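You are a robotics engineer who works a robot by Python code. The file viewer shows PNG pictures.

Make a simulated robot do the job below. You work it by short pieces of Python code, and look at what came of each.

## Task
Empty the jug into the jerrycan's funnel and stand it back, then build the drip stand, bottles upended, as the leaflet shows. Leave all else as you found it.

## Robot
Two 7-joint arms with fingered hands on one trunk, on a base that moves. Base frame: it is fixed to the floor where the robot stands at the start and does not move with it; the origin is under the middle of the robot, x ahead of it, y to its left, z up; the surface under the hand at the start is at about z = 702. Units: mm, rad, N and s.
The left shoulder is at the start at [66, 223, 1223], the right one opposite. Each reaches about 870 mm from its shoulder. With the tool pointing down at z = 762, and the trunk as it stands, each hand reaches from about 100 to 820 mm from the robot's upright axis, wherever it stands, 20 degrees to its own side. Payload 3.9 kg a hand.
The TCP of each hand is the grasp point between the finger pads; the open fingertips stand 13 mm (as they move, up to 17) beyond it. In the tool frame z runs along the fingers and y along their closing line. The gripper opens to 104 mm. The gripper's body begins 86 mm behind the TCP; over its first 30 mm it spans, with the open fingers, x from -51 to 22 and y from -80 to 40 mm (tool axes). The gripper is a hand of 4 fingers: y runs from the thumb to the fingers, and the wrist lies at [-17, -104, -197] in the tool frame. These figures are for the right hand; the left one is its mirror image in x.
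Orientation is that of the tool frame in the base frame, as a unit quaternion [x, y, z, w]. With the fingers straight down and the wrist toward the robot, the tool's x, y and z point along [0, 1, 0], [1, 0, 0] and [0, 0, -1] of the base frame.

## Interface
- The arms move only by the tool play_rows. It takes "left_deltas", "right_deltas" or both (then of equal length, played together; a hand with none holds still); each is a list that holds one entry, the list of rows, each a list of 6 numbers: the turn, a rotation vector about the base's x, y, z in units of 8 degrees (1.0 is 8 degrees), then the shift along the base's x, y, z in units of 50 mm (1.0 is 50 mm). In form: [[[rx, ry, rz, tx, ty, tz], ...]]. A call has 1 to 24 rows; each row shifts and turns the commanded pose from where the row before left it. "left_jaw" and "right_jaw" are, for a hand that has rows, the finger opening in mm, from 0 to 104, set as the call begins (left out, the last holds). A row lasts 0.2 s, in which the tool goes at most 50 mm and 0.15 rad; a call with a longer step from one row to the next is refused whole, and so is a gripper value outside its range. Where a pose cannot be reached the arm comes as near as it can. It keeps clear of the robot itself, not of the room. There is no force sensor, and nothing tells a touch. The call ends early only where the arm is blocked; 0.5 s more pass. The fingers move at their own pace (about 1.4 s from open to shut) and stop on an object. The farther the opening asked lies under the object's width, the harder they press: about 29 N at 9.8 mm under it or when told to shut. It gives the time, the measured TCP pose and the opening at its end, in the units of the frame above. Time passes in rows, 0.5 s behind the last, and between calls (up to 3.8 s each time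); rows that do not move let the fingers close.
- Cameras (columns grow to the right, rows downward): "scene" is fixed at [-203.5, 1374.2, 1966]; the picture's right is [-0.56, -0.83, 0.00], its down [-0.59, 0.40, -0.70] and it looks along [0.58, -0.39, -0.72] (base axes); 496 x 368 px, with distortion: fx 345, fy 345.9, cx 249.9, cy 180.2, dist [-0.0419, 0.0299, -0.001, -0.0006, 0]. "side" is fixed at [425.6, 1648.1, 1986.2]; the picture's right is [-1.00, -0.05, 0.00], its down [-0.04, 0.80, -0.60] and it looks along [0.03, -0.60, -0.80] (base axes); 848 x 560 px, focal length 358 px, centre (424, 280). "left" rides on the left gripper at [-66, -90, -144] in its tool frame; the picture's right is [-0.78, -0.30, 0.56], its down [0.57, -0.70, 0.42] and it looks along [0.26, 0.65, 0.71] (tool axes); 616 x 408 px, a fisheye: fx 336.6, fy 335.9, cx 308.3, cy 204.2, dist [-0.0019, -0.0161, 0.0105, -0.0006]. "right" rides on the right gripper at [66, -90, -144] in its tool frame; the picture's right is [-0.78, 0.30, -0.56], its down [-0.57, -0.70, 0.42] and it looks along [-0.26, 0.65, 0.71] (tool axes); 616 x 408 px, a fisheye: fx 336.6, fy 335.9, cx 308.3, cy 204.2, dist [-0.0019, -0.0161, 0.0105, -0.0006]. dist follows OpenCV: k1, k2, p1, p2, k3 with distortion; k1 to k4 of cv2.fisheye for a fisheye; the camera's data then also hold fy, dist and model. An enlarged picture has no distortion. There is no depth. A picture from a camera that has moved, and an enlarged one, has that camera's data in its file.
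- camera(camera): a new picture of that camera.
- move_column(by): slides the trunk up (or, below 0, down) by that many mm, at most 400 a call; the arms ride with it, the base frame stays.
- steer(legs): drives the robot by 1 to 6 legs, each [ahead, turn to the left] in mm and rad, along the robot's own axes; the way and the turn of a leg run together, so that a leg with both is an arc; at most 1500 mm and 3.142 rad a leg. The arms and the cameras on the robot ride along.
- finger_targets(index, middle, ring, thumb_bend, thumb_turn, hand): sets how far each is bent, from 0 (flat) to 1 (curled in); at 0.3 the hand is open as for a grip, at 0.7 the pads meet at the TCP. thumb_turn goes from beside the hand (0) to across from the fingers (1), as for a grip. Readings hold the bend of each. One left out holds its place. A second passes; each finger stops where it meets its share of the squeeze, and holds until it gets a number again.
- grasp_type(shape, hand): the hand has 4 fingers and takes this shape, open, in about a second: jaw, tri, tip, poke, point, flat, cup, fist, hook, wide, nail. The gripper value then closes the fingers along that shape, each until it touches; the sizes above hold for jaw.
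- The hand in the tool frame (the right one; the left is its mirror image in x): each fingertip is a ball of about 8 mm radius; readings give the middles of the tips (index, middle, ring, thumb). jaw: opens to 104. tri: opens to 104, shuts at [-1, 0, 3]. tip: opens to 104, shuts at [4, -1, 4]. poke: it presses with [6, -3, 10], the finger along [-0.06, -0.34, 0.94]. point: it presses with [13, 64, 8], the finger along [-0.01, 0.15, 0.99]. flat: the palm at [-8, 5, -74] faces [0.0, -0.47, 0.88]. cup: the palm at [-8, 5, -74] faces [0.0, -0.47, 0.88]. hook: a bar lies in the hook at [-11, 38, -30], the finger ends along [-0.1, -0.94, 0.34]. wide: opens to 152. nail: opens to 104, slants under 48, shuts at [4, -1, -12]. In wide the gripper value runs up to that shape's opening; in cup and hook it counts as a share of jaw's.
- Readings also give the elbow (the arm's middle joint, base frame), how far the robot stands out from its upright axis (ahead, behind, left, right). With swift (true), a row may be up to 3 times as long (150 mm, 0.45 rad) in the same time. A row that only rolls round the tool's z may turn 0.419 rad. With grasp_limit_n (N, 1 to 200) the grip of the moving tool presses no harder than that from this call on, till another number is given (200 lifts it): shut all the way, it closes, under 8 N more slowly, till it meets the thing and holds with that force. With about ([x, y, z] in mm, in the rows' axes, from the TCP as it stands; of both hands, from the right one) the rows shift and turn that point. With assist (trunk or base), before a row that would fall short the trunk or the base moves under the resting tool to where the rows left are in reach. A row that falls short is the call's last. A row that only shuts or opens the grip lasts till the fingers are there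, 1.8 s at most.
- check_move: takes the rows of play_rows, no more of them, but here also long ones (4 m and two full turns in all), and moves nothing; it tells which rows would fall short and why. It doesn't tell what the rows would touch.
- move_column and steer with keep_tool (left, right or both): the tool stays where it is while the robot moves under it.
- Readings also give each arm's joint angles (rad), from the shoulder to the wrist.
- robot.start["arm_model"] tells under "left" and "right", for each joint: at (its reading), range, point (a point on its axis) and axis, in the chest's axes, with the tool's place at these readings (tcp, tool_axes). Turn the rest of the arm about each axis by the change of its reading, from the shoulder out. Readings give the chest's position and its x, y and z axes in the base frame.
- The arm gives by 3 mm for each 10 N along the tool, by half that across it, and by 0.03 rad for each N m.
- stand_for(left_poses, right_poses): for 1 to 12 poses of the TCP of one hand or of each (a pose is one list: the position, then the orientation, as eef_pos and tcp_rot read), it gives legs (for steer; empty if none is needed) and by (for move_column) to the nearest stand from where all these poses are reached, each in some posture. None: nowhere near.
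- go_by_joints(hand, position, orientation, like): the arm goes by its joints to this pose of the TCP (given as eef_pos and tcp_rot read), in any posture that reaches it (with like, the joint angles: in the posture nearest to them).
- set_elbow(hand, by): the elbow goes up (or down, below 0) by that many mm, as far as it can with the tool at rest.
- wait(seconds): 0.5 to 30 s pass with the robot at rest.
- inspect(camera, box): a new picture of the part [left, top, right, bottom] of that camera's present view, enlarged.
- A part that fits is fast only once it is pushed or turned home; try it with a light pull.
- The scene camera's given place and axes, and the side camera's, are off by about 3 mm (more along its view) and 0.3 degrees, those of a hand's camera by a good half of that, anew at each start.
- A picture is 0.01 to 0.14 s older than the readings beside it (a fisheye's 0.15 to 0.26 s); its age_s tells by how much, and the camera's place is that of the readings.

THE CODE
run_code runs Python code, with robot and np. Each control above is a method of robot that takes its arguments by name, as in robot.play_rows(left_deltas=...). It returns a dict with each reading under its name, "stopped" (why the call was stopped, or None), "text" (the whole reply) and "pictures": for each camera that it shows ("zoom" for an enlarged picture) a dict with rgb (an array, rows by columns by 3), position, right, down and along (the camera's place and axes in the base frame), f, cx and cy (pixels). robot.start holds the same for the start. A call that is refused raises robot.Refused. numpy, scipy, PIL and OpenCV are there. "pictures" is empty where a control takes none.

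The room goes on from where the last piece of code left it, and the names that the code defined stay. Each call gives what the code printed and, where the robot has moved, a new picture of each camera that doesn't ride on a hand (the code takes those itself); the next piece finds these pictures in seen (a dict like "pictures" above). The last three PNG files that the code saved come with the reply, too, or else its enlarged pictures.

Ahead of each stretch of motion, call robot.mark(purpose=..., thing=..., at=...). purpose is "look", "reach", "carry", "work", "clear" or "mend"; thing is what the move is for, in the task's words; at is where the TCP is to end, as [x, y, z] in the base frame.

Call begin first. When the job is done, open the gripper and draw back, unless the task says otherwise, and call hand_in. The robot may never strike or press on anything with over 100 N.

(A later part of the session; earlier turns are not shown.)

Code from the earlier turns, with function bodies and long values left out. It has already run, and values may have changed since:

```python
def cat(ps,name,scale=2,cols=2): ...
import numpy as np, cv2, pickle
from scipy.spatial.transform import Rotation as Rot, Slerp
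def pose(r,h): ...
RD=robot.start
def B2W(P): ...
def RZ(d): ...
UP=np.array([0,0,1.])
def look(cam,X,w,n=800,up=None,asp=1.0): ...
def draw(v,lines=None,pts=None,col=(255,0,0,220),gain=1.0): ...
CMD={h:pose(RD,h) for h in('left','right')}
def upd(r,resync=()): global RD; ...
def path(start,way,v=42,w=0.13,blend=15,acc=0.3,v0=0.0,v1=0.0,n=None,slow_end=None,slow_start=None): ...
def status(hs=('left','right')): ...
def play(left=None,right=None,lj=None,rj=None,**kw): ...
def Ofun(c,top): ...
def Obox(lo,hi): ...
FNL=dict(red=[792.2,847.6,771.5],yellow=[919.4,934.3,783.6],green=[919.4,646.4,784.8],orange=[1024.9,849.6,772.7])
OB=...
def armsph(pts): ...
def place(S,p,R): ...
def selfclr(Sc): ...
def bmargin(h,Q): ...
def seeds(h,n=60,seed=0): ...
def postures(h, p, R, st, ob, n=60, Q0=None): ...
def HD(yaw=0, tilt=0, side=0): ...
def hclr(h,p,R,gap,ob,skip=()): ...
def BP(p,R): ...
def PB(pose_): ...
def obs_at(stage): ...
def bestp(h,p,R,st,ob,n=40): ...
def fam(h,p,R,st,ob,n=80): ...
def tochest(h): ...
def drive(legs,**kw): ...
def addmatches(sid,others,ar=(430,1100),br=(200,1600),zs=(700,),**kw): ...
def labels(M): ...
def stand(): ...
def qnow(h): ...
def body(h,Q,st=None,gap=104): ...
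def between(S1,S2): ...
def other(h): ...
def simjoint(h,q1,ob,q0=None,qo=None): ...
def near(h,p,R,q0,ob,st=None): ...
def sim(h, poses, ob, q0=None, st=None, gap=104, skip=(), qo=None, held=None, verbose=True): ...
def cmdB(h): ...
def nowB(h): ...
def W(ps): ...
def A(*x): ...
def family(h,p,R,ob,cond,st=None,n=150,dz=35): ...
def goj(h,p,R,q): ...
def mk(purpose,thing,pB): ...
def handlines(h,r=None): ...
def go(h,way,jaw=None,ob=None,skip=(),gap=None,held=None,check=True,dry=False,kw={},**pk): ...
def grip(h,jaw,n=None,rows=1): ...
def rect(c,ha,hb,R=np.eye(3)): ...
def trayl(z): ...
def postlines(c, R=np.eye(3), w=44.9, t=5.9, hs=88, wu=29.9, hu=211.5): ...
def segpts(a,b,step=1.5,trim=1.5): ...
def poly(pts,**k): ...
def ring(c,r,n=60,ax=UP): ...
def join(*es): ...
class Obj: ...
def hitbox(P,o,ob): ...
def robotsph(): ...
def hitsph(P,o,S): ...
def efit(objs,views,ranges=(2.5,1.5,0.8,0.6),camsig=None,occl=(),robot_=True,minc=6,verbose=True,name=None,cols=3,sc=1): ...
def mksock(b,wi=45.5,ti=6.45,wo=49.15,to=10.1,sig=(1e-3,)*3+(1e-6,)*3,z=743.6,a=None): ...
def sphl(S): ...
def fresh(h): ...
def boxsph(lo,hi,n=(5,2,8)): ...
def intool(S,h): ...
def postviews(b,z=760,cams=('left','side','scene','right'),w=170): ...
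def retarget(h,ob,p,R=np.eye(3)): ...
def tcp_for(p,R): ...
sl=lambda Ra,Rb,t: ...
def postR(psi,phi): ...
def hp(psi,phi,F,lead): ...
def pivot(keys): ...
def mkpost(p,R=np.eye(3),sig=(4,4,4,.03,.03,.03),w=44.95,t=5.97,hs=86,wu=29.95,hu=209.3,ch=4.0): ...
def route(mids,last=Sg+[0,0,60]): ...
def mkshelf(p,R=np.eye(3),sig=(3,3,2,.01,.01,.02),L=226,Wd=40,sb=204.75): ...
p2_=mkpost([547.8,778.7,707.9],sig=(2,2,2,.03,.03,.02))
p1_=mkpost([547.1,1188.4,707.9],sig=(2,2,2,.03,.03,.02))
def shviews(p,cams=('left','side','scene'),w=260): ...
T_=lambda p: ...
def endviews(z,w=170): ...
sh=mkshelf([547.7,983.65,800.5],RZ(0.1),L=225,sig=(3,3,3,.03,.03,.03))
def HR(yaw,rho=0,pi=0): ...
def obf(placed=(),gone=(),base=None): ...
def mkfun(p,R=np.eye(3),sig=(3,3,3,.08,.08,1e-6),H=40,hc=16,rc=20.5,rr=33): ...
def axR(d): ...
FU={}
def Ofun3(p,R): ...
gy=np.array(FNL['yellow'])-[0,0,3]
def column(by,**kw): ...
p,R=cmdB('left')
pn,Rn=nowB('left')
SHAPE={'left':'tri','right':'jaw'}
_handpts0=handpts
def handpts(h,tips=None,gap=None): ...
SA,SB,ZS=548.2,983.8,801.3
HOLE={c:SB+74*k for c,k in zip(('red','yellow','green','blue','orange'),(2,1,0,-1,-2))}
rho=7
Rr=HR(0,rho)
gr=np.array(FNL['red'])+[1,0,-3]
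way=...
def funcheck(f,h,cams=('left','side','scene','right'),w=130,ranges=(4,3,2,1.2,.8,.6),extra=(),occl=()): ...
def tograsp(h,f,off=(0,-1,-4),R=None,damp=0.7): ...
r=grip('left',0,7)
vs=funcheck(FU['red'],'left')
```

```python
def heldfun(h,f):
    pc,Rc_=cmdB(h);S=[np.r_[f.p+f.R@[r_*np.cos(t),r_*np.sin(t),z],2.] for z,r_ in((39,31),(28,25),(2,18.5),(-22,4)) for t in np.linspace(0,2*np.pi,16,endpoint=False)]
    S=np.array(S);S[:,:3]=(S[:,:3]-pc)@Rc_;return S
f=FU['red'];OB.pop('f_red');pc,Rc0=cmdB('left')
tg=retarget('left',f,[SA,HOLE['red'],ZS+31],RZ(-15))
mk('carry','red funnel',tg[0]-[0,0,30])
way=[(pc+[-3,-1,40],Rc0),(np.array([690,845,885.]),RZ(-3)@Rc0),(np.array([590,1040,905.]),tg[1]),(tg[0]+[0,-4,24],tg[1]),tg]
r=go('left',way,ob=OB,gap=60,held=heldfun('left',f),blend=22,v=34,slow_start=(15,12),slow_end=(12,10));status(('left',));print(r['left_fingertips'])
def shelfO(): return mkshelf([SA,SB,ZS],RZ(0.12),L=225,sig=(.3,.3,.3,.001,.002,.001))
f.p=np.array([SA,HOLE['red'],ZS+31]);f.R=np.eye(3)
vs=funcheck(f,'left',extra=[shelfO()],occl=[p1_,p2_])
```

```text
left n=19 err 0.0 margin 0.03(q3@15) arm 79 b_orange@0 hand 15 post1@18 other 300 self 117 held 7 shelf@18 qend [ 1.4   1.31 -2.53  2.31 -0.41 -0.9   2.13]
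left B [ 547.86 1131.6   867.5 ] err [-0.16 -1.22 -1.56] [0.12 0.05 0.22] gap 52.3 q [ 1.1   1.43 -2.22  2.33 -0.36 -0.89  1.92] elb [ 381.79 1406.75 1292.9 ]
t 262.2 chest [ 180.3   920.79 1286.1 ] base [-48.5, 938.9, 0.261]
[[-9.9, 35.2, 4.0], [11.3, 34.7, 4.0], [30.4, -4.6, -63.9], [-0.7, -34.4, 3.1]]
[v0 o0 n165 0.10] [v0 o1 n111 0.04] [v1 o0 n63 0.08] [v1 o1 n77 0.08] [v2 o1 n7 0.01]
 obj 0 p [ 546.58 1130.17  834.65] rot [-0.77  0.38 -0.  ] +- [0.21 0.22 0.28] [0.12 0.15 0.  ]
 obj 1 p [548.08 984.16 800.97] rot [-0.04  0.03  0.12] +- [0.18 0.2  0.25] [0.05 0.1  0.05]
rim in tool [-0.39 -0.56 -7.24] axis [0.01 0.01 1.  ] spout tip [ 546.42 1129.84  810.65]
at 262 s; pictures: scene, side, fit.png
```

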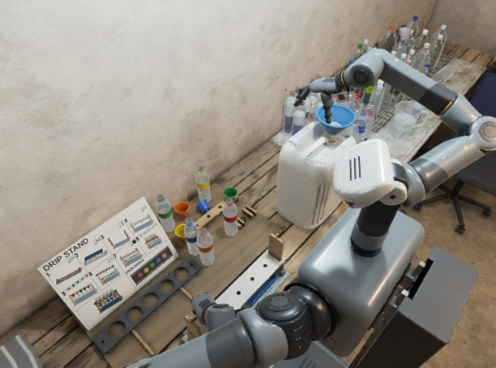

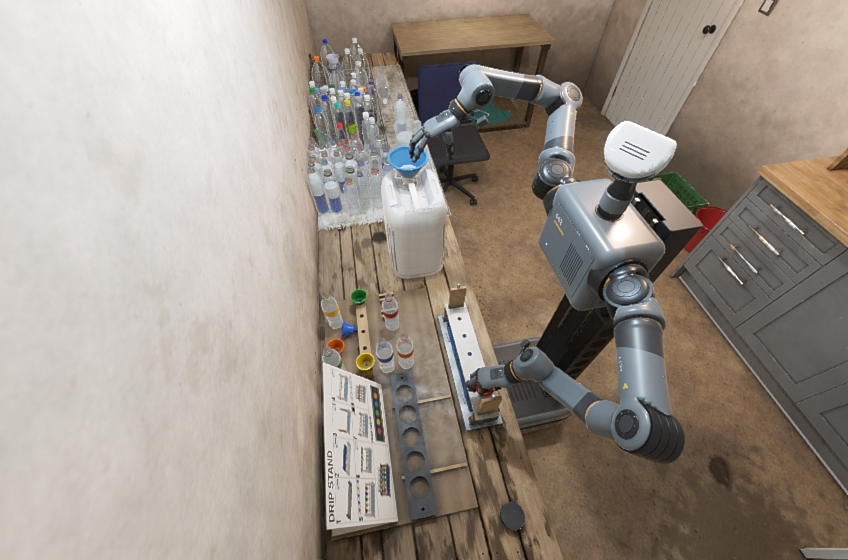

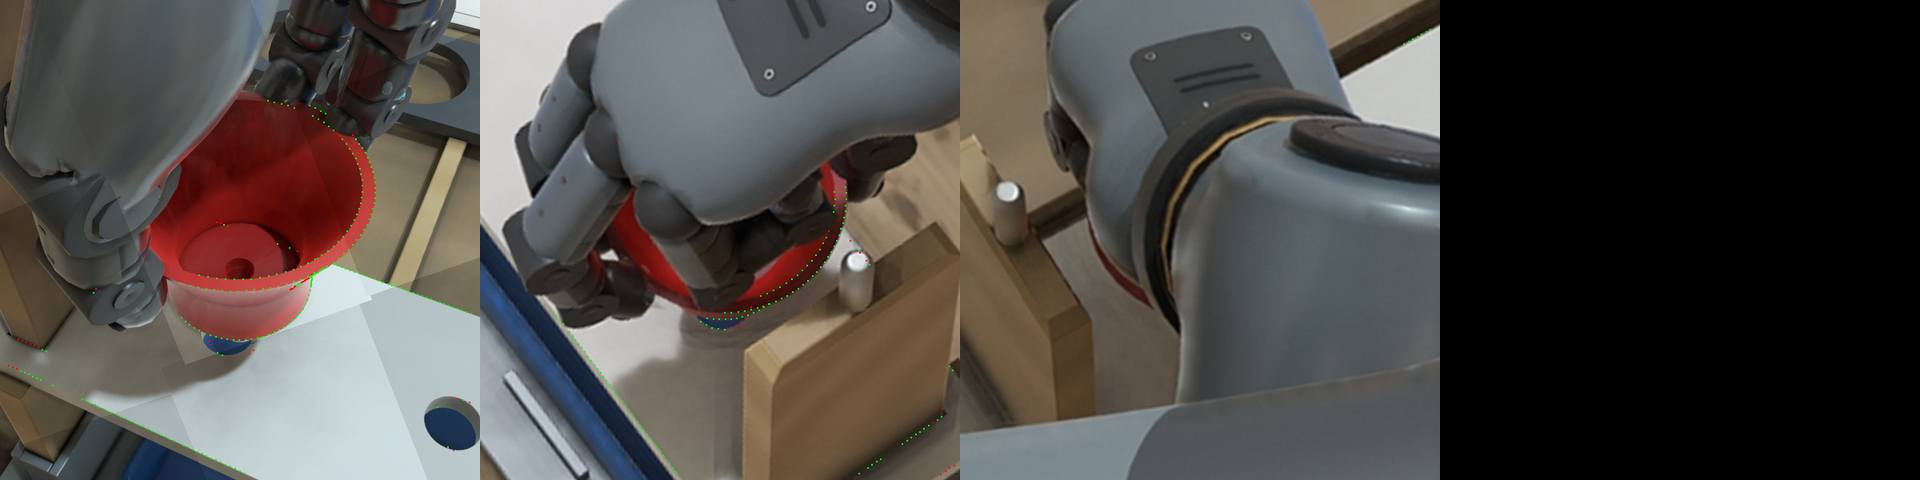

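```python
p,R=retarget('left',f,[SA-0.3,HOLE['red']+0.2,ZS+31],np.eye(3))
r=go('left',[(p-[0,0,3],R),(p-[0,0,31],R)],v=8,blend=3,slow_start=(4,3));status(('left',))
f.p=np.array([SA,HOLE['red'],ZS+1]);f.R=np.eye(3)
vs=funcheck(f,'left',extra=[shelfO()],occl=[p1_,p2_])
```

```text
left B [ 549.   1133.27  835.2 ] err [-0.13 -0.91 -0.55] [-0.26 -0.02  0.3 ] gap 47.5 q [ 1.02  1.34 -2.19  2.22 -0.41 -0.89  1.97] elb [ 393.35 1400.99 1272.6 ]
t 264.3 chest [ 180.64  920.5  1286.1 ] base [-48.5, 938.9, 0.261]
[v0 o0 n148 0.08] [v0 o1 n125 0.04] [v1 o0 n12 0.37] [v1 o1 n63 0.05] [v2 o1 n11 0.05]
 obj 0 p [ 547.1  1131.98  804.41] rot [2.08 2.14 0.  ] +- [0.26 0.22 0.36] [0.14 0.16 0.  ]
 obj 1 p [548.7  983.88 800.87] rot [-0.04  0.07  0.08] +- [0.18 0.2  0.25] [0.05 0.09 0.05]
rim in tool [-1.73  0.62 -9.39] axis [ 0.04 -0.04  1.  ] spout tip [ 546.21 1132.85  780.45]
at 264 s; pictures: scene, side, fit.png
```

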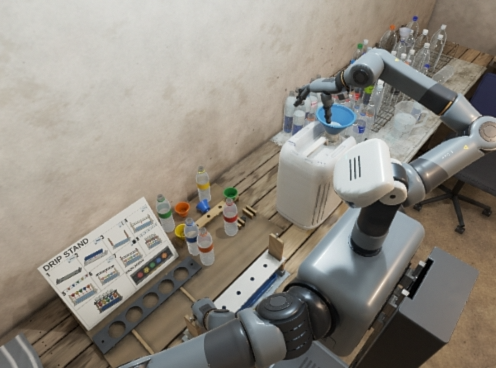

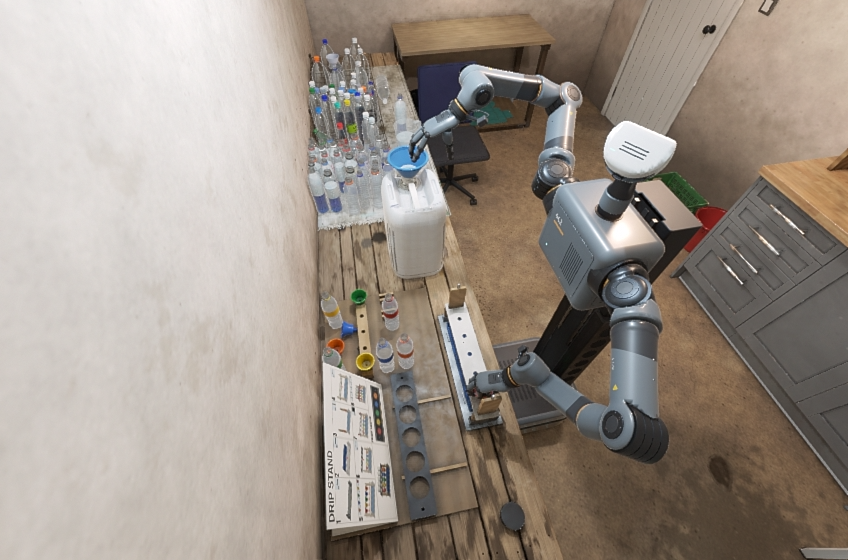

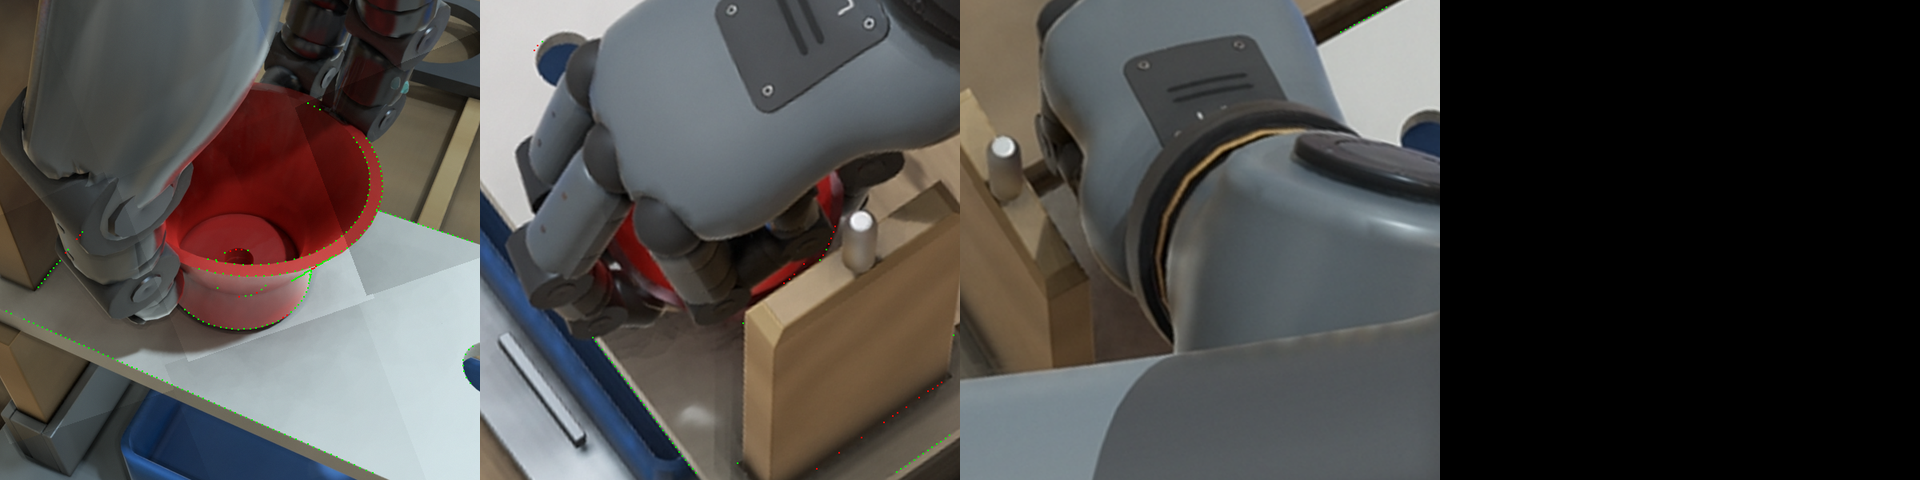

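```python
p,R=cmdB('left')
r=play(left=W([(p-[0,0,2.5],R)]))
mk('clear','red funnel',p+[0,0,50])
r=grip('left',76)
r=go('left',[(p+[0,-3,50],R)],v=22,blend=0)
OB['s_red']=Ofun([SA,HOLE['red']],ZS+40)
f.p=np.array([SA,HOLE['red'],ZS]);f.R=np.eye(3)
vs=funcheck(f,'left',extra=[shelfO()],occl=[p1_,p2_])
p,R=cmdB('left');print([hclr('left',p+[d,0,0],R,76,OB) for d in range(0,130,20)])
mk('reach','yellow funnel',gy)
r=drive([[125,0]]);status()
```

```text
left gap 75.6 tips [[-11.3, 45.2, 3.7], [10.9, 45.3, 4.8], [30.6, -7.3, -53.8], [-0.1, -46.8, 2.6]] bend [0.41, 0.41, 0.95, 0.41, 0.99]
[v0 o0 n192 0.08] [v0 o1 n90 0.03] [v1 o0 n106 0.13] [v1 o1 n86 0.03]
 obj 0 p [ 548.59 1130.62  803.73] rot [-0.25 -0.16 -0.  ] +- [0.23 0.23 0.28] [0.14 0.13 0.  ]
 obj 1 p [548.89 983.77 800.97] rot [-0.05  0.01  0.1 ] +- [0.21 0.2  0.27] [0.05 0.11 0.04]
rim in tool [-4.11 -2.31 42.02] axis [-0.  0.  1.] spout tip [ 548.66 1130.51  779.73]
[(17, 'post1'), (17, 'post1'), (23, 'post1'), (31, 'post1'), (32, 'post1'), (40, 'post1'), (53, 's_red')]
base at [307.24 919.96] heading 1.0
left B [ 673.95 1133.56  886.  ] err [0. 0. 0.] [0. 0. 0.] gap 75.7 q [ 1.09  1.46 -2.18  2.39 -0.32 -0.91  1.85] elb [ 500.82 1414.28 1299.7 ]
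right B [ 730.29  557.69 1328.7 ] err [0. 0. 0.] [0. 0. 0.] gap 103.8 q [ 1.49  2.39 -1.13  2.08 -1.13  1.07 -3.01] elb [ 283.9   457.24 1407.9 ]
t 269.3 chest [ 302.75  922.21 1286.8 ] base [76.4, 966.9, 0.261]
at 269 s; pictures: scene, side, fit.png
```

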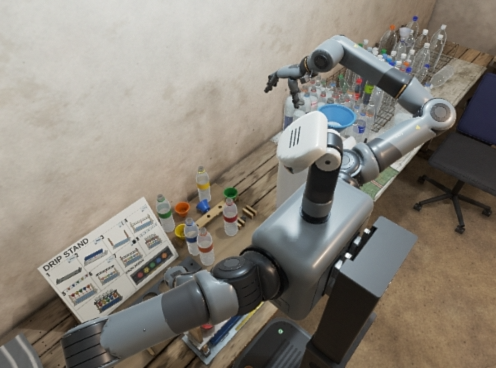

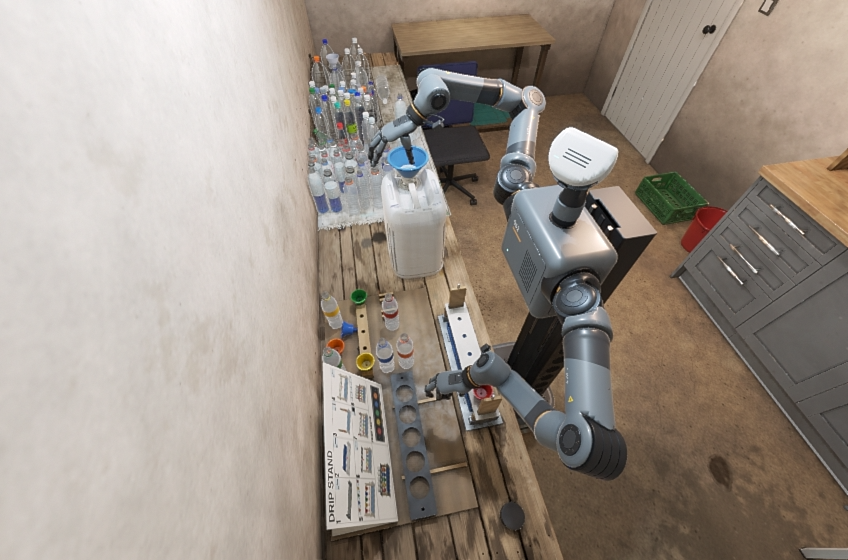

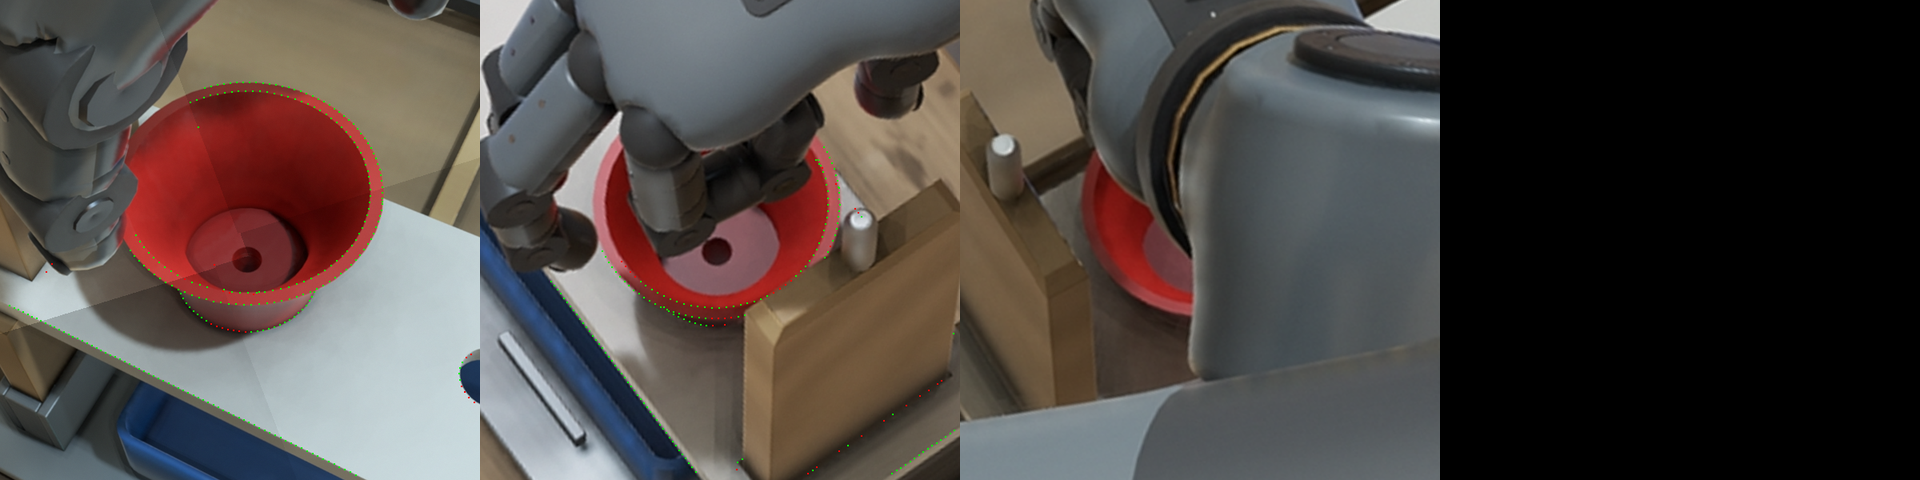

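```python
gy=np.array(FNL['yellow'])-[0,0,1];py=np.array([SA,HOLE['yellow'],ZS+37]);p0,R0=cmdB('left')
o=obf(gone=('yellow',))
for yaw in (-60,-70,-80,-90):
  print(yaw,[min(hclr('left',gy+[0,0,d],HR(yaw,rho_),76,o) for d in (0,40,80,120,160)) for rho_ in (-6,-3,0,3,6)])
for yp in (-70,):
  wy=[(np.array([760,1080,990.]),HR(-35,0)),(np.array([900,950,1000.]),HR(yp+5,0)),(gy+[0,0,170],HR(yp,0)),(gy,HR(yp,0))]
  Q=sim('left',path((p0,R0),wy,blend=25,w=.14),o,gap=76)
  for ye in (-165,-180,-195,-30,-45):
    w2=[(gy+[0,0,185],HR(yp,0)),(np.array([800,1000,1005.]),HR(yp+(ye-yp)*.35,0)),(np.array([600,1050,930.]),HR(ye-(ye-yp)*.1,0)),(py+[0,0,50],HR(ye,0)),(py,HR(ye,0))]
    print(ye,end=' ');sim('left',path((gy,HR(yp,0)),w2,blend=25,w=.14),o,q0=Q[-1],gap=66)
```

```text
-60 [(11, 'leaf'), (15, 'b_green'), (14, 'b_blue'), (10, 'b_blue'), (6, 'b_blue')]
-70 [(12, 'b_green'), (17, 'b_green'), (18, 'b_blue'), (14, 'b_blue'), (9, 'b_blue')]
-80 [(8, 'leaf'), (11, 'leaf'), (16, 'leaf'), (16, 'leaf'), (13, 'b_blue')]
-90 [(1, 'leaf'), (9, 'leaf'), (15, 'leaf'), (16, 'leaf'), (14, 'b_blue')]
left n=17 err 0.0 margin 0.03(q3@9) arm 68 b_blue@16 hand 18 b_blue@16 other 320 self 126 qend [ 1.4   0.25 -2.54  0.91  0.84  0.44  1.05]
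-165 left n=21 err 0.0 margin 0.03(q3@5) arm 72 b_blue@0 hand 19 b_blue@0 other 320 self 163 qend [ 1.64  0.72 -2.53  1.93 -0.6   0.6   0.68]
-180 left n=22 err 0.0 margin 0.03(q3@5) arm 72 b_blue@0 hand 19 b_blue@0 other 320 self 163 qend [ 1.69  0.59 -2.53  1.9  -0.65  0.67  0.6 ]
-195 left n=24 err 0.0 margin 0.03(q3@5) arm 72 b_blue@0 hand 19 b_blue@0 other 320 self 159 qend [ 1.73  0.47 -2.54  1.88 -0.72  0.73  0.52]
-30 left n=19 err 19.9 margin 0.03(q4@12) arm 72 b_blue@0 hand 19 b_blue@0 other 320 self 44 qend [ 1.1   1.16 -2.49  2.35 -0.66 -1.    2.06]
-45 left n=19 err 7.8 margin 0.03(q4@12) arm 68 post1@18 hand 13 s_red@17 other 320 self 49 qend [ 1.12  1.25 -2.46  2.31 -0.76 -0.72  1.91]
at 269 s; pictures: none, as the robot has not moved
```

```python
OB.pop('f_yellow');Ry_=HR(-70,-1);gy=np.array(FNL['yellow'])+[0,0,-2]
wy=[(np.array([760,1080,990.]),HR(-35,0)),(np.array([905,945,1000.]),HR(-66,0)),(gy+[0,0,175],Ry_),(gy+[0,0,28],Ry_)]
r=go('left',wy,ob=OB,gap=76,blend=22,w=.14,slow_end=(60,22));status(('left',))
f=FU['yellow'];vs=funcheck(f,'left')
```

```text
left n=17 err 0.0 margin 0.03(q3@9) arm 82 leaf@16 hand 19 leaf@16 other 320 self 126 qend [ 1.47  0.3  -2.52  1.01  0.81  0.43  1.08]
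left B [924.19 932.2  807.7 ] err [ 4.5  -1.09 -1.28] [-0.16 -0.05  0.02] gap 75.7 q [ 1.37  0.35 -2.36  0.92  0.45  0.43  1.29] elb [ 673.37 1163.17 1227.7 ]
t 273.2 chest [ 306.85  920.89 1290.8 ] base [76.5, 966.9, 0.261]
[v0 o0 n142 0.11] [v2 o0 n16 0.21] [v3 o0 n299 0.12]
 obj 0 p [919.27 932.91 743.58] rot [-0.01 -0.01 -0.  ] +- [0.46 0.38 0.43] [0.11 0.11 0.  ]
rim in tool [-3.96 -2.43 24.19] axis [-0.  0.  1.] spout tip [919.27 932.91 719.58]
at 273 s; pictures: scene, side, fit.png
```

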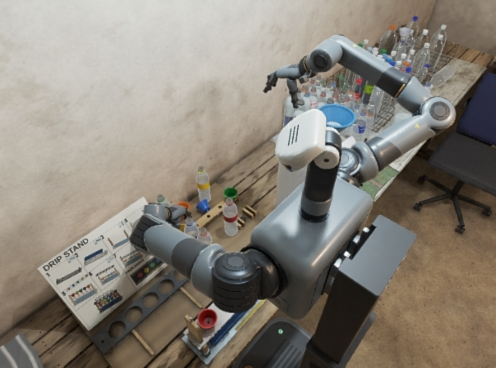

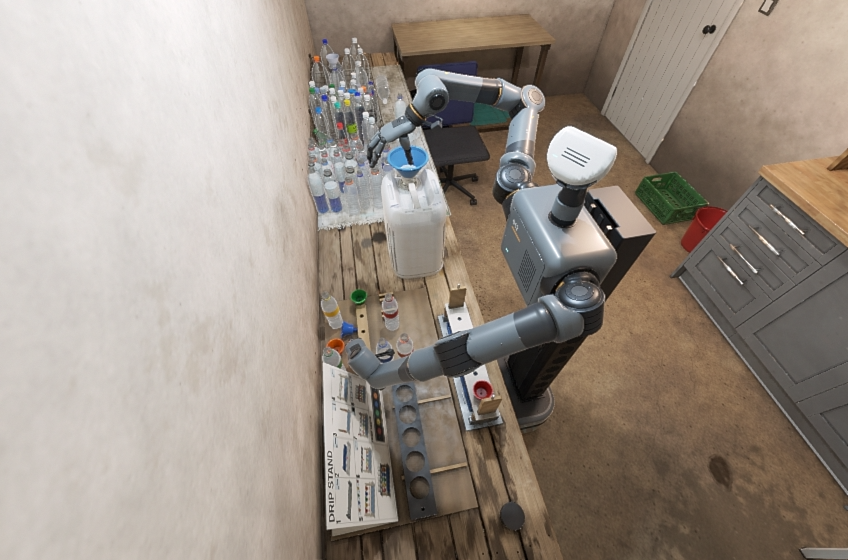

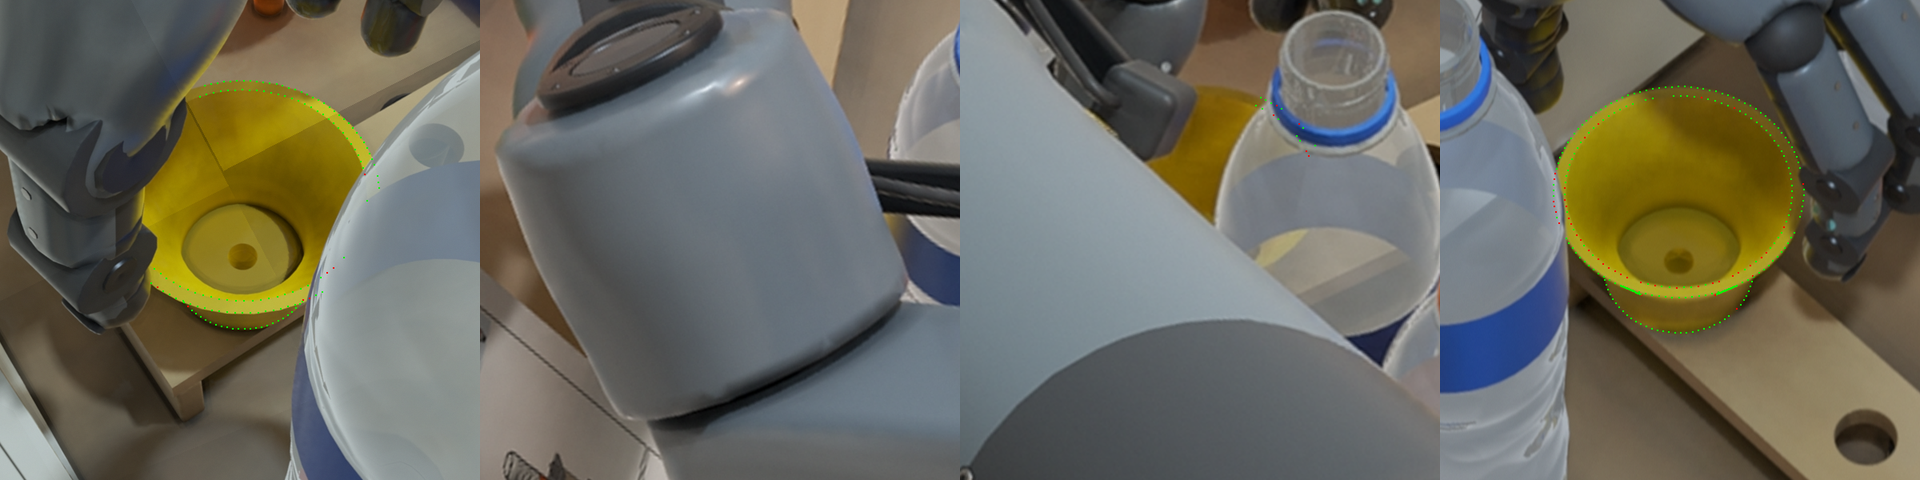

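```python
def resync(h,keepR=True):
    p,R=pose(RD,h);CMD[h]=(p,CMD[h][1] if keepR else R)
resync('left');resync('right',False)
tg=tograsp('left',f,off=(0,-1,-3))
r=go('left',[(tg[0]+[0,0,16],tg[1]),tg],v=10,blend=4)
r=grip('left',0,6);status(('left',))
vs=funcheck(f,'left')
```

```text
left gap 52.7 tips [[-10.1, 30.8, 3.3], [11.7, 34.6, 4.2], [29.9, -6.8, -55.1], [0.4, -36.9, 2.9]] bend [0.52, 0.5, 0.96, 0.48, 0.99]
left B [915.89 932.4  780.9 ] err [-3.66  0.44  0.32] [-0.16 -0.05  0.13] gap 52.7 q [ 1.29  0.33 -2.32  0.84  0.39  0.43  1.29] elb [ 664.42 1163.23 1204.1 ]
t 276.1 chest [ 306.92  922.   1289.2 ] base [76.5, 966.9, 0.261]
[v0 o0 n68 0.08] [v2 o0 n23 0.15] [v3 o0 n139 0.15]
 obj 0 p [919.55 934.58 745.43] rot [-1.13  0.85  0.  ] +- [0.41 0.36 0.52] [0.16 0.12 0.  ]
rim in tool [ 4.93 -1.31 -4.61] axis [0.01 0.02 1.  ] spout tip [919.19 934.11 721.44]
at 276 s; pictures: scene, side, fit.png
```

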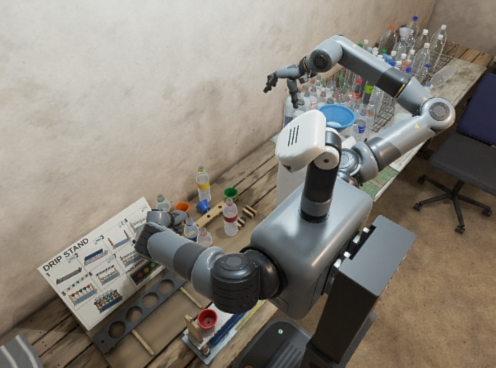

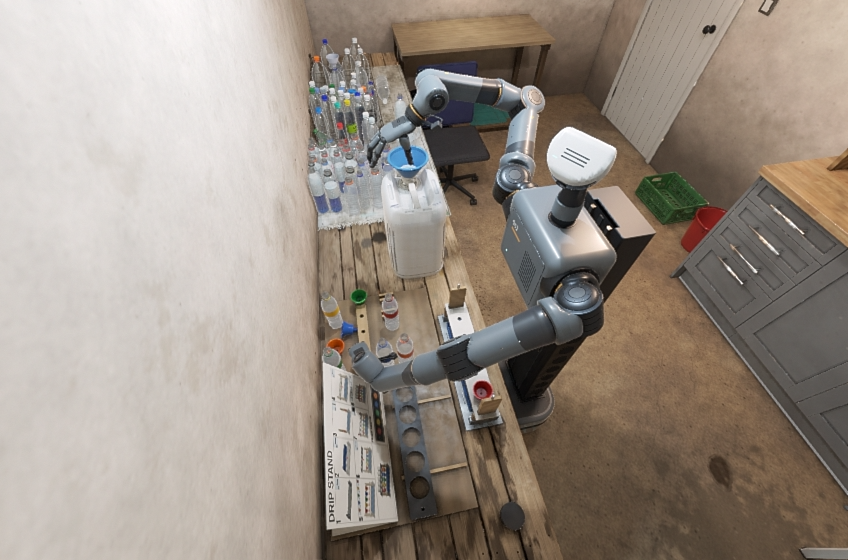

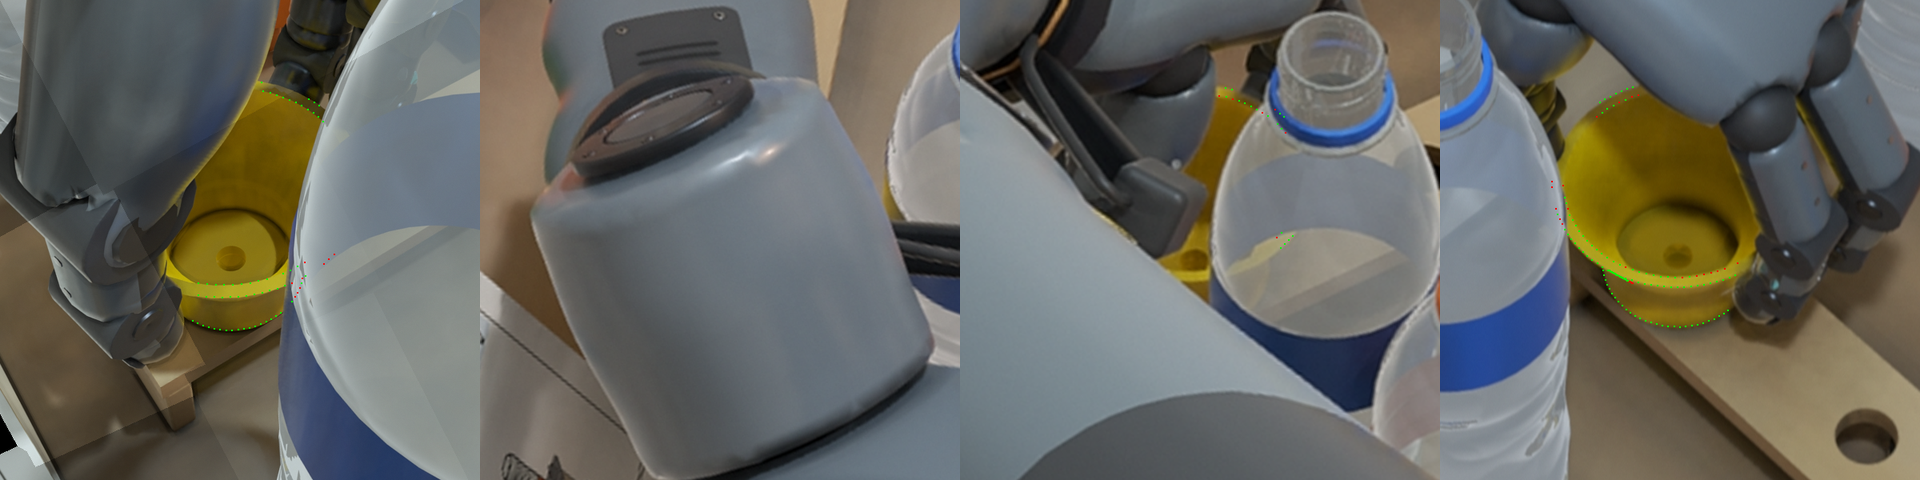

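```python
pc,Rc0=cmdB('left');CMD['left']=(CMD['left'][0]+B2W([-2,0,0]),CMD['left'][1]);pc,Rc0=cmdB('left')
tg=retarget('left',f,[SA,HOLE['yellow'],ZS+33],RZ(-95))
mk('carry','yellow funnel',tg[0]-[0,0,30])
way=[(pc+[0,0,35],Rc0),(pc+[2,0,200],Rc0),(np.array([800,1000,1020.]),RZ(-33)@Rc0),(np.array([610,1050,935.]),RZ(9)@tg[1]),(tg[0]+[0,0,26],tg[1]),tg]
r=go('left',way,ob=OB,gap=56,held=heldfun('left',f),blend=22,v=36,slow_start=(25,14),slow_end=(12,10));status(('left',));print(r['left_fingertips'])
f.p=np.array([SA,HOLE['yellow'],ZS+35]);f.R=np.eye(3)
vs=funcheck(f,'left',extra=[shelfO()],occl=[p1_,p2_],ranges=(6,4,3,2,1.2,.8,.6))
```

```text
left n=24 err 0.0 margin 0.03(q3@18) arm 71 b_blue@0 hand 18 b_blue@0 other 320 self 155 held -2 rack@1 qend [ 1.71  0.79 -2.54  2.03 -0.66  0.6   0.74]
left B [ 544.23 1061.4   868.4 ] err [-0.88  0.81 -0.96] [-0.01 -0.18 -0.04] gap 50.8 q [ 1.47  0.98 -2.23  2.01 -1.04  0.81  1.  ] elb [ 628.35 1314.18 1312.6 ]
t 281.3 chest [ 306.78  922.66 1284.1 ] base [76.5, 966.9, 0.261]
[[-8.7, 30.5, 4.8], [11.4, 33.3, 4.2], [30.1, -5.2, -64.0], [0.0, -36.5, 2.4]]
[v0 o0 n136 0.07] [v0 o1 n167 0.02] [v2 o1 n28 0.04]
 obj 0 p [ 544.07 1055.98  836.8 ] rot [2.45 1.22 0.  ] +- [0.3  0.33 0.51] [0.13 0.21 0.  ]
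 obj 1 p [548.18 984.1  800.9 ] rot [-0.   -0.01  0.1 ] +- [0.21 0.27 0.26] [0.05 0.11 0.05]
rim in tool [ 7.1   1.03 -8.34] axis [ 0.02 -0.04  1.  ] spout tip [ 543.56 1057.01  812.82]
at 281 s; pictures: scene, side, fit.png
```

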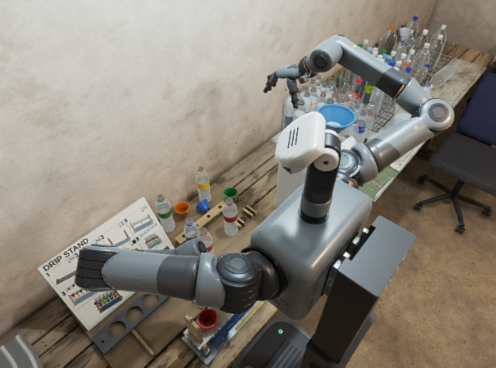

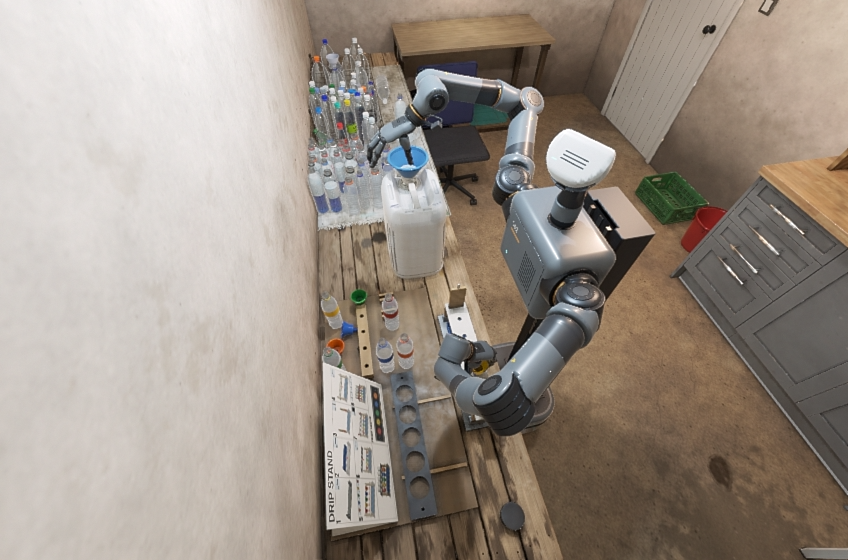

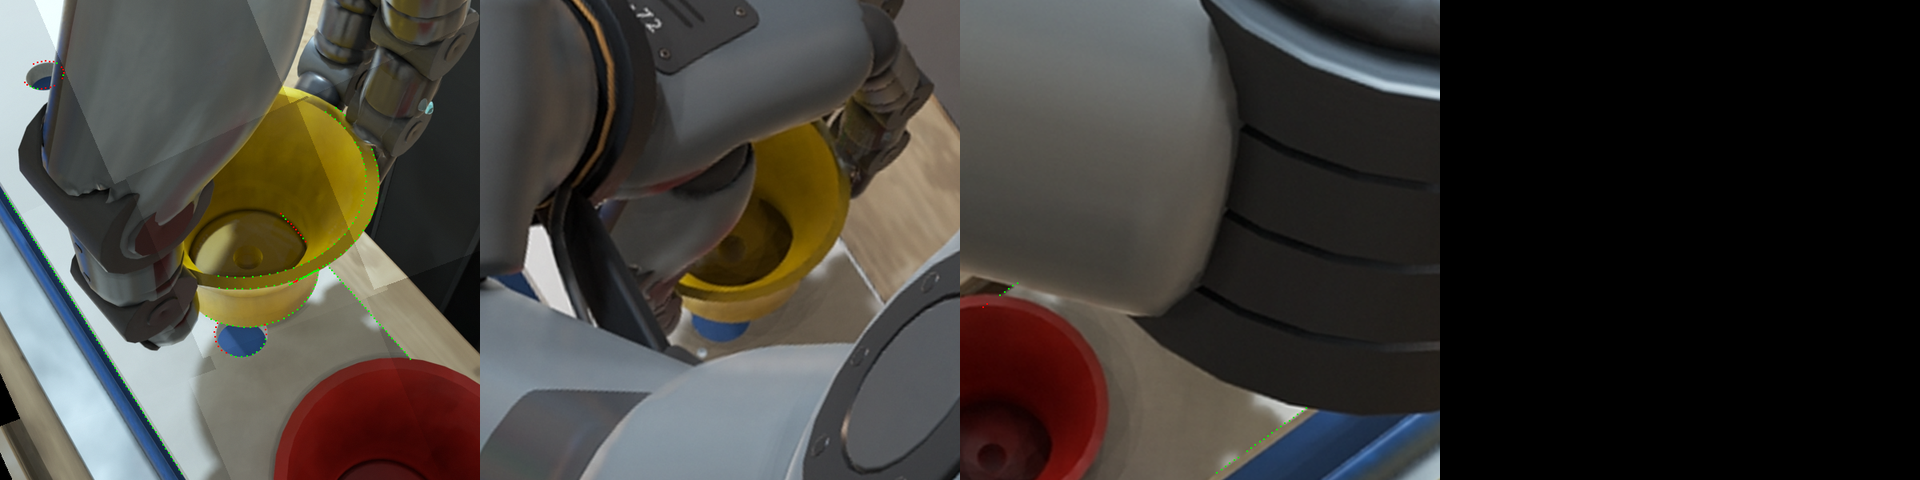

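```python
S_=shelfO();efit([f,S_],vs[:2],ranges=(2,1.2,.8,.6),robot_=False,name='fit.png',cols=2);print(f.p-f.R[:,2]*24)
fr=mkfun([SA,HOLE['red'],ZS]);v_=[look(c,B2W(fr.p+[0,0,20]),130,600,up=UP) for c in ('left','scene')]
efit([fr,shelfO()],v_,ranges=(3,2,1.2,.8,.6),name='g.png',cols=2,occl=[p1_])
```

```text
[v0 o0 n140 0.23] [v0 o1 n146 0.02] [v1 o0 n98 0.16] [v1 o1 n61 0.08]
 obj 0 p [ 545.23 1058.42  838.93] rot [ 3.9  -0.23  0.05] +- [0.25 0.25 0.39] [0.15 0.18 0.  ]
 obj 1 p [548.21 983.64 800.85] rot [-0.03 -0.1   0.07] +- [0.2  0.21 0.25] [0.05 0.11 0.05]
[ 545.32 1060.05  814.98]
[v0 o0 n135 0.19] [v0 o1 n191 0.02] [v1 o0 n229 0.14] [v1 o1 n133 0.10]
 obj 0 p [ 547.57 1130.88  801.41] rot [0.6 1.  0. ] +- [0.26 0.25 0.28] [0.22 0.22 0.  ]
 obj 1 p [548.26 983.99 800.83] rot [-0.04 -0.04  0.1 ] +- [0.21 0.19 0.25] [0.05 0.1  0.04]
at 281 s; pictures: fit.png, g.png
```

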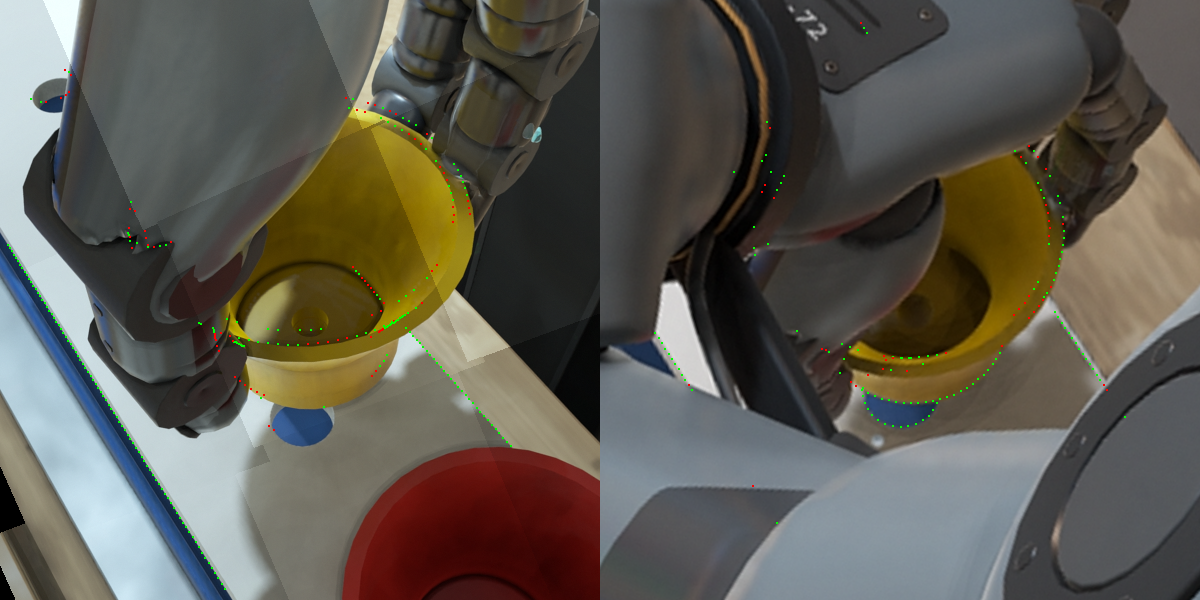

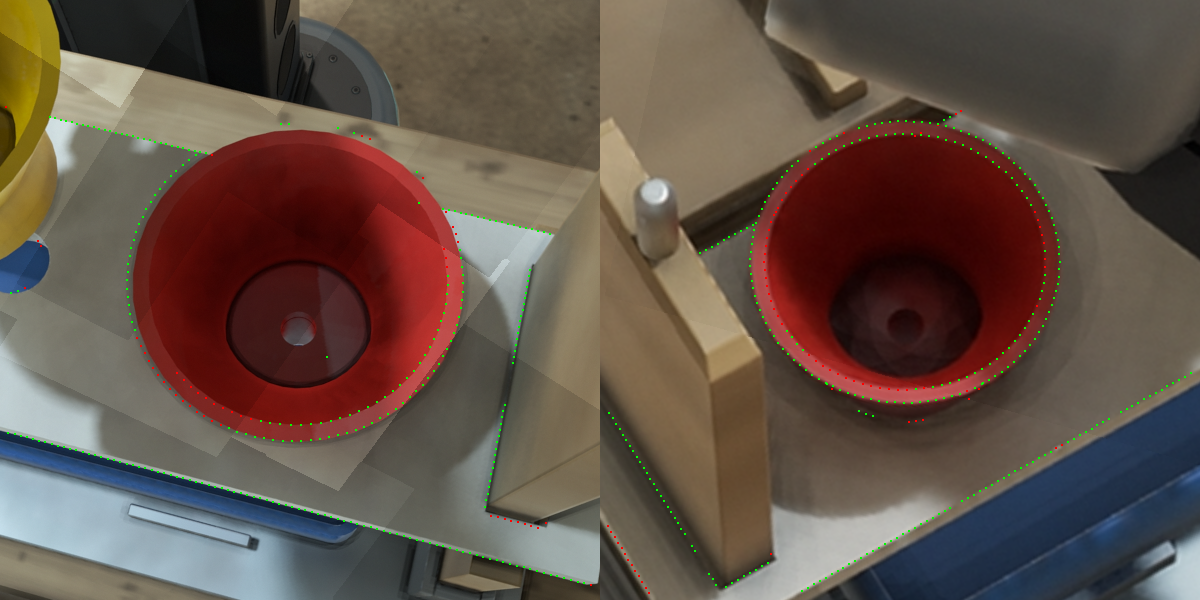

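```python
TINY=np.array([1e-3]*3+[1e-6]*3)
def relfit(h,f,hb,w=120,name='fit.png',r0=(3,2,1.2,.8,.6)):
    v=look(h,B2W(f.p+[0,0,0]),w,900,up=UP)
    efit([f],[v],ranges=r0,camsig=TINY,minc=4,name='g.png',cols=1)
    ho=Obj(ring([0,0,0],8.5,90),[],[SA,hb,ZS-.3],np.eye(3),sig=(4,4,1e-3,1e-6,1e-6,1e-6));e0=ho.edges
    def ed(o,p=None,R=None):
        E,D=e0(o);P=E+ho.p;u=o-P;u/=np.linalg.norm(u,axis=1,keepdims=True);ok=np.ones(len(P),bool);sd=Ofun3(f.p,f.R)
        for t in np.arange(2,120,1.5): ok&=sd(P+u*t)>1.5
        return E[ok],D[ok]
    ho.edges=ed;efit([ho],[v],ranges=(4,3,2,1.2,.8),camsig=TINY,name=name,cols=1)
    print('spout tip - hole',f.p-f.R[:,2]*24-ho.p,'axis',f.R[:,2]);return ho
f.p=np.array([544.07,1055.98,836.8]);f.R=Rot.from_rotvec(np.radians([2.45,1.22,0])).as_matrix()
ho=relfit('left',f,HOLE['yellow'])
```

```text
[v0 o0 n139 0.07]
 obj 0 p [ 545.06 1057.5   835.33] rot [2.7  1.08 0.01] +- [0.2  0.16 0.39] [0.11 0.19 0.  ]
[v0 o0 n50 0.06]
 obj 0 p [ 549.19 1060.36  801.  ] rot [ 0. -0.  0.] +- [0.08 0.09 0.  ] [0. 0. 0.]
spout tip - hole [-4.59 -1.73 10.36] axis [ 0.02 -0.05  1.  ]
at 281 s; pictures: g.png, fit.png
```

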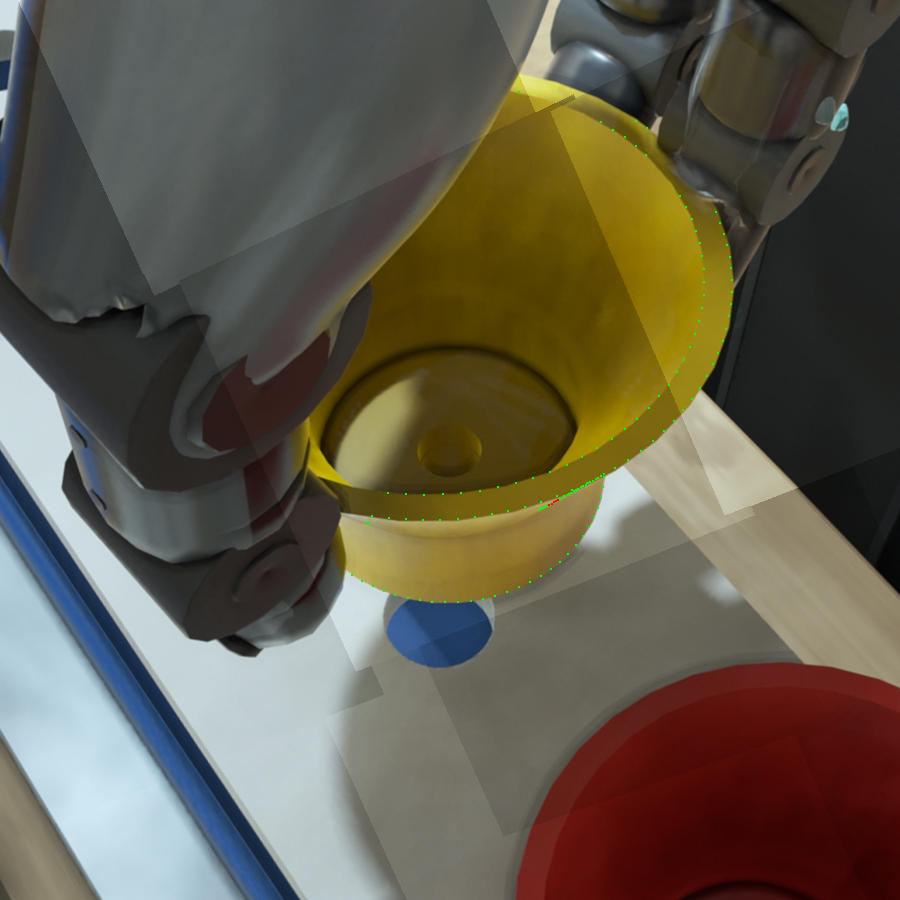

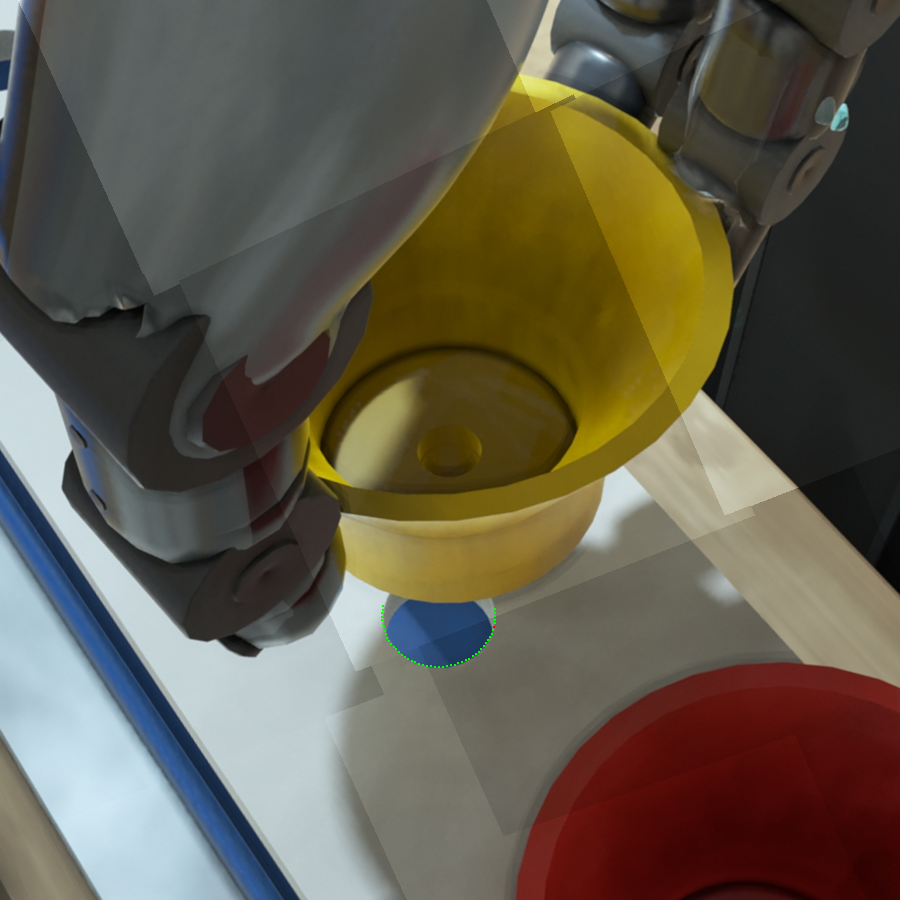

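```python
tip=f.p-f.R[:,2]*24;p,R=retarget('left',f,tip+[4.0,1.0,24-2],np.eye(3))
r=go('left',[(p,R),(p-[0,0,30],R)],v=8,w=.03,blend=3,slow_start=(6,3));status(('left',));print(r['left_fingertips'])
f.p=np.array([SA,HOLE['yellow'],ZS+3]);f.R=np.eye(3)
vs=funcheck(f,'left',extra=[shelfO()],occl=[p1_,p2_])
```

```text
left B [ 547.52 1065.94  837.5 ] err [-0.5   1.62  0.3 ] [ 0.02 -0.18  0.11] gap 50.8 q [ 1.38  0.97 -2.23  1.94 -1.05  0.76  0.92] elb [ 621.45 1318.78 1289.2 ]
t 283.7 chest [ 306.75  922.56 1284.1 ] base [76.5, 966.9, 0.261]
[[-8.7, 30.5, 4.8], [11.4, 33.3, 4.2], [30.1, -5.2, -64.0], [0.0, -36.5, 2.4]]
[v0 o0 n130 0.06] [v0 o1 n108 0.03] [v2 o0 n31 0.11] [v2 o1 n35 0.04]
 obj 0 p [ 546.33 1058.88  804.86] rot [0.11 0.34 0.  ] +- [0.26 0.26 0.43] [0.12 0.19 0.  ]
 obj 1 p [548.22 983.83 801.26] rot [-0.01  0.02  0.12] +- [0.21 0.23 0.26] [0.05 0.11 0.05]
rim in tool [ 7.03  2.62 -7.05] axis [ 0.01 -0.    1.  ] spout tip [ 546.18 1058.92  780.86]
at 284 s; pictures: scene, side, fit.png
```

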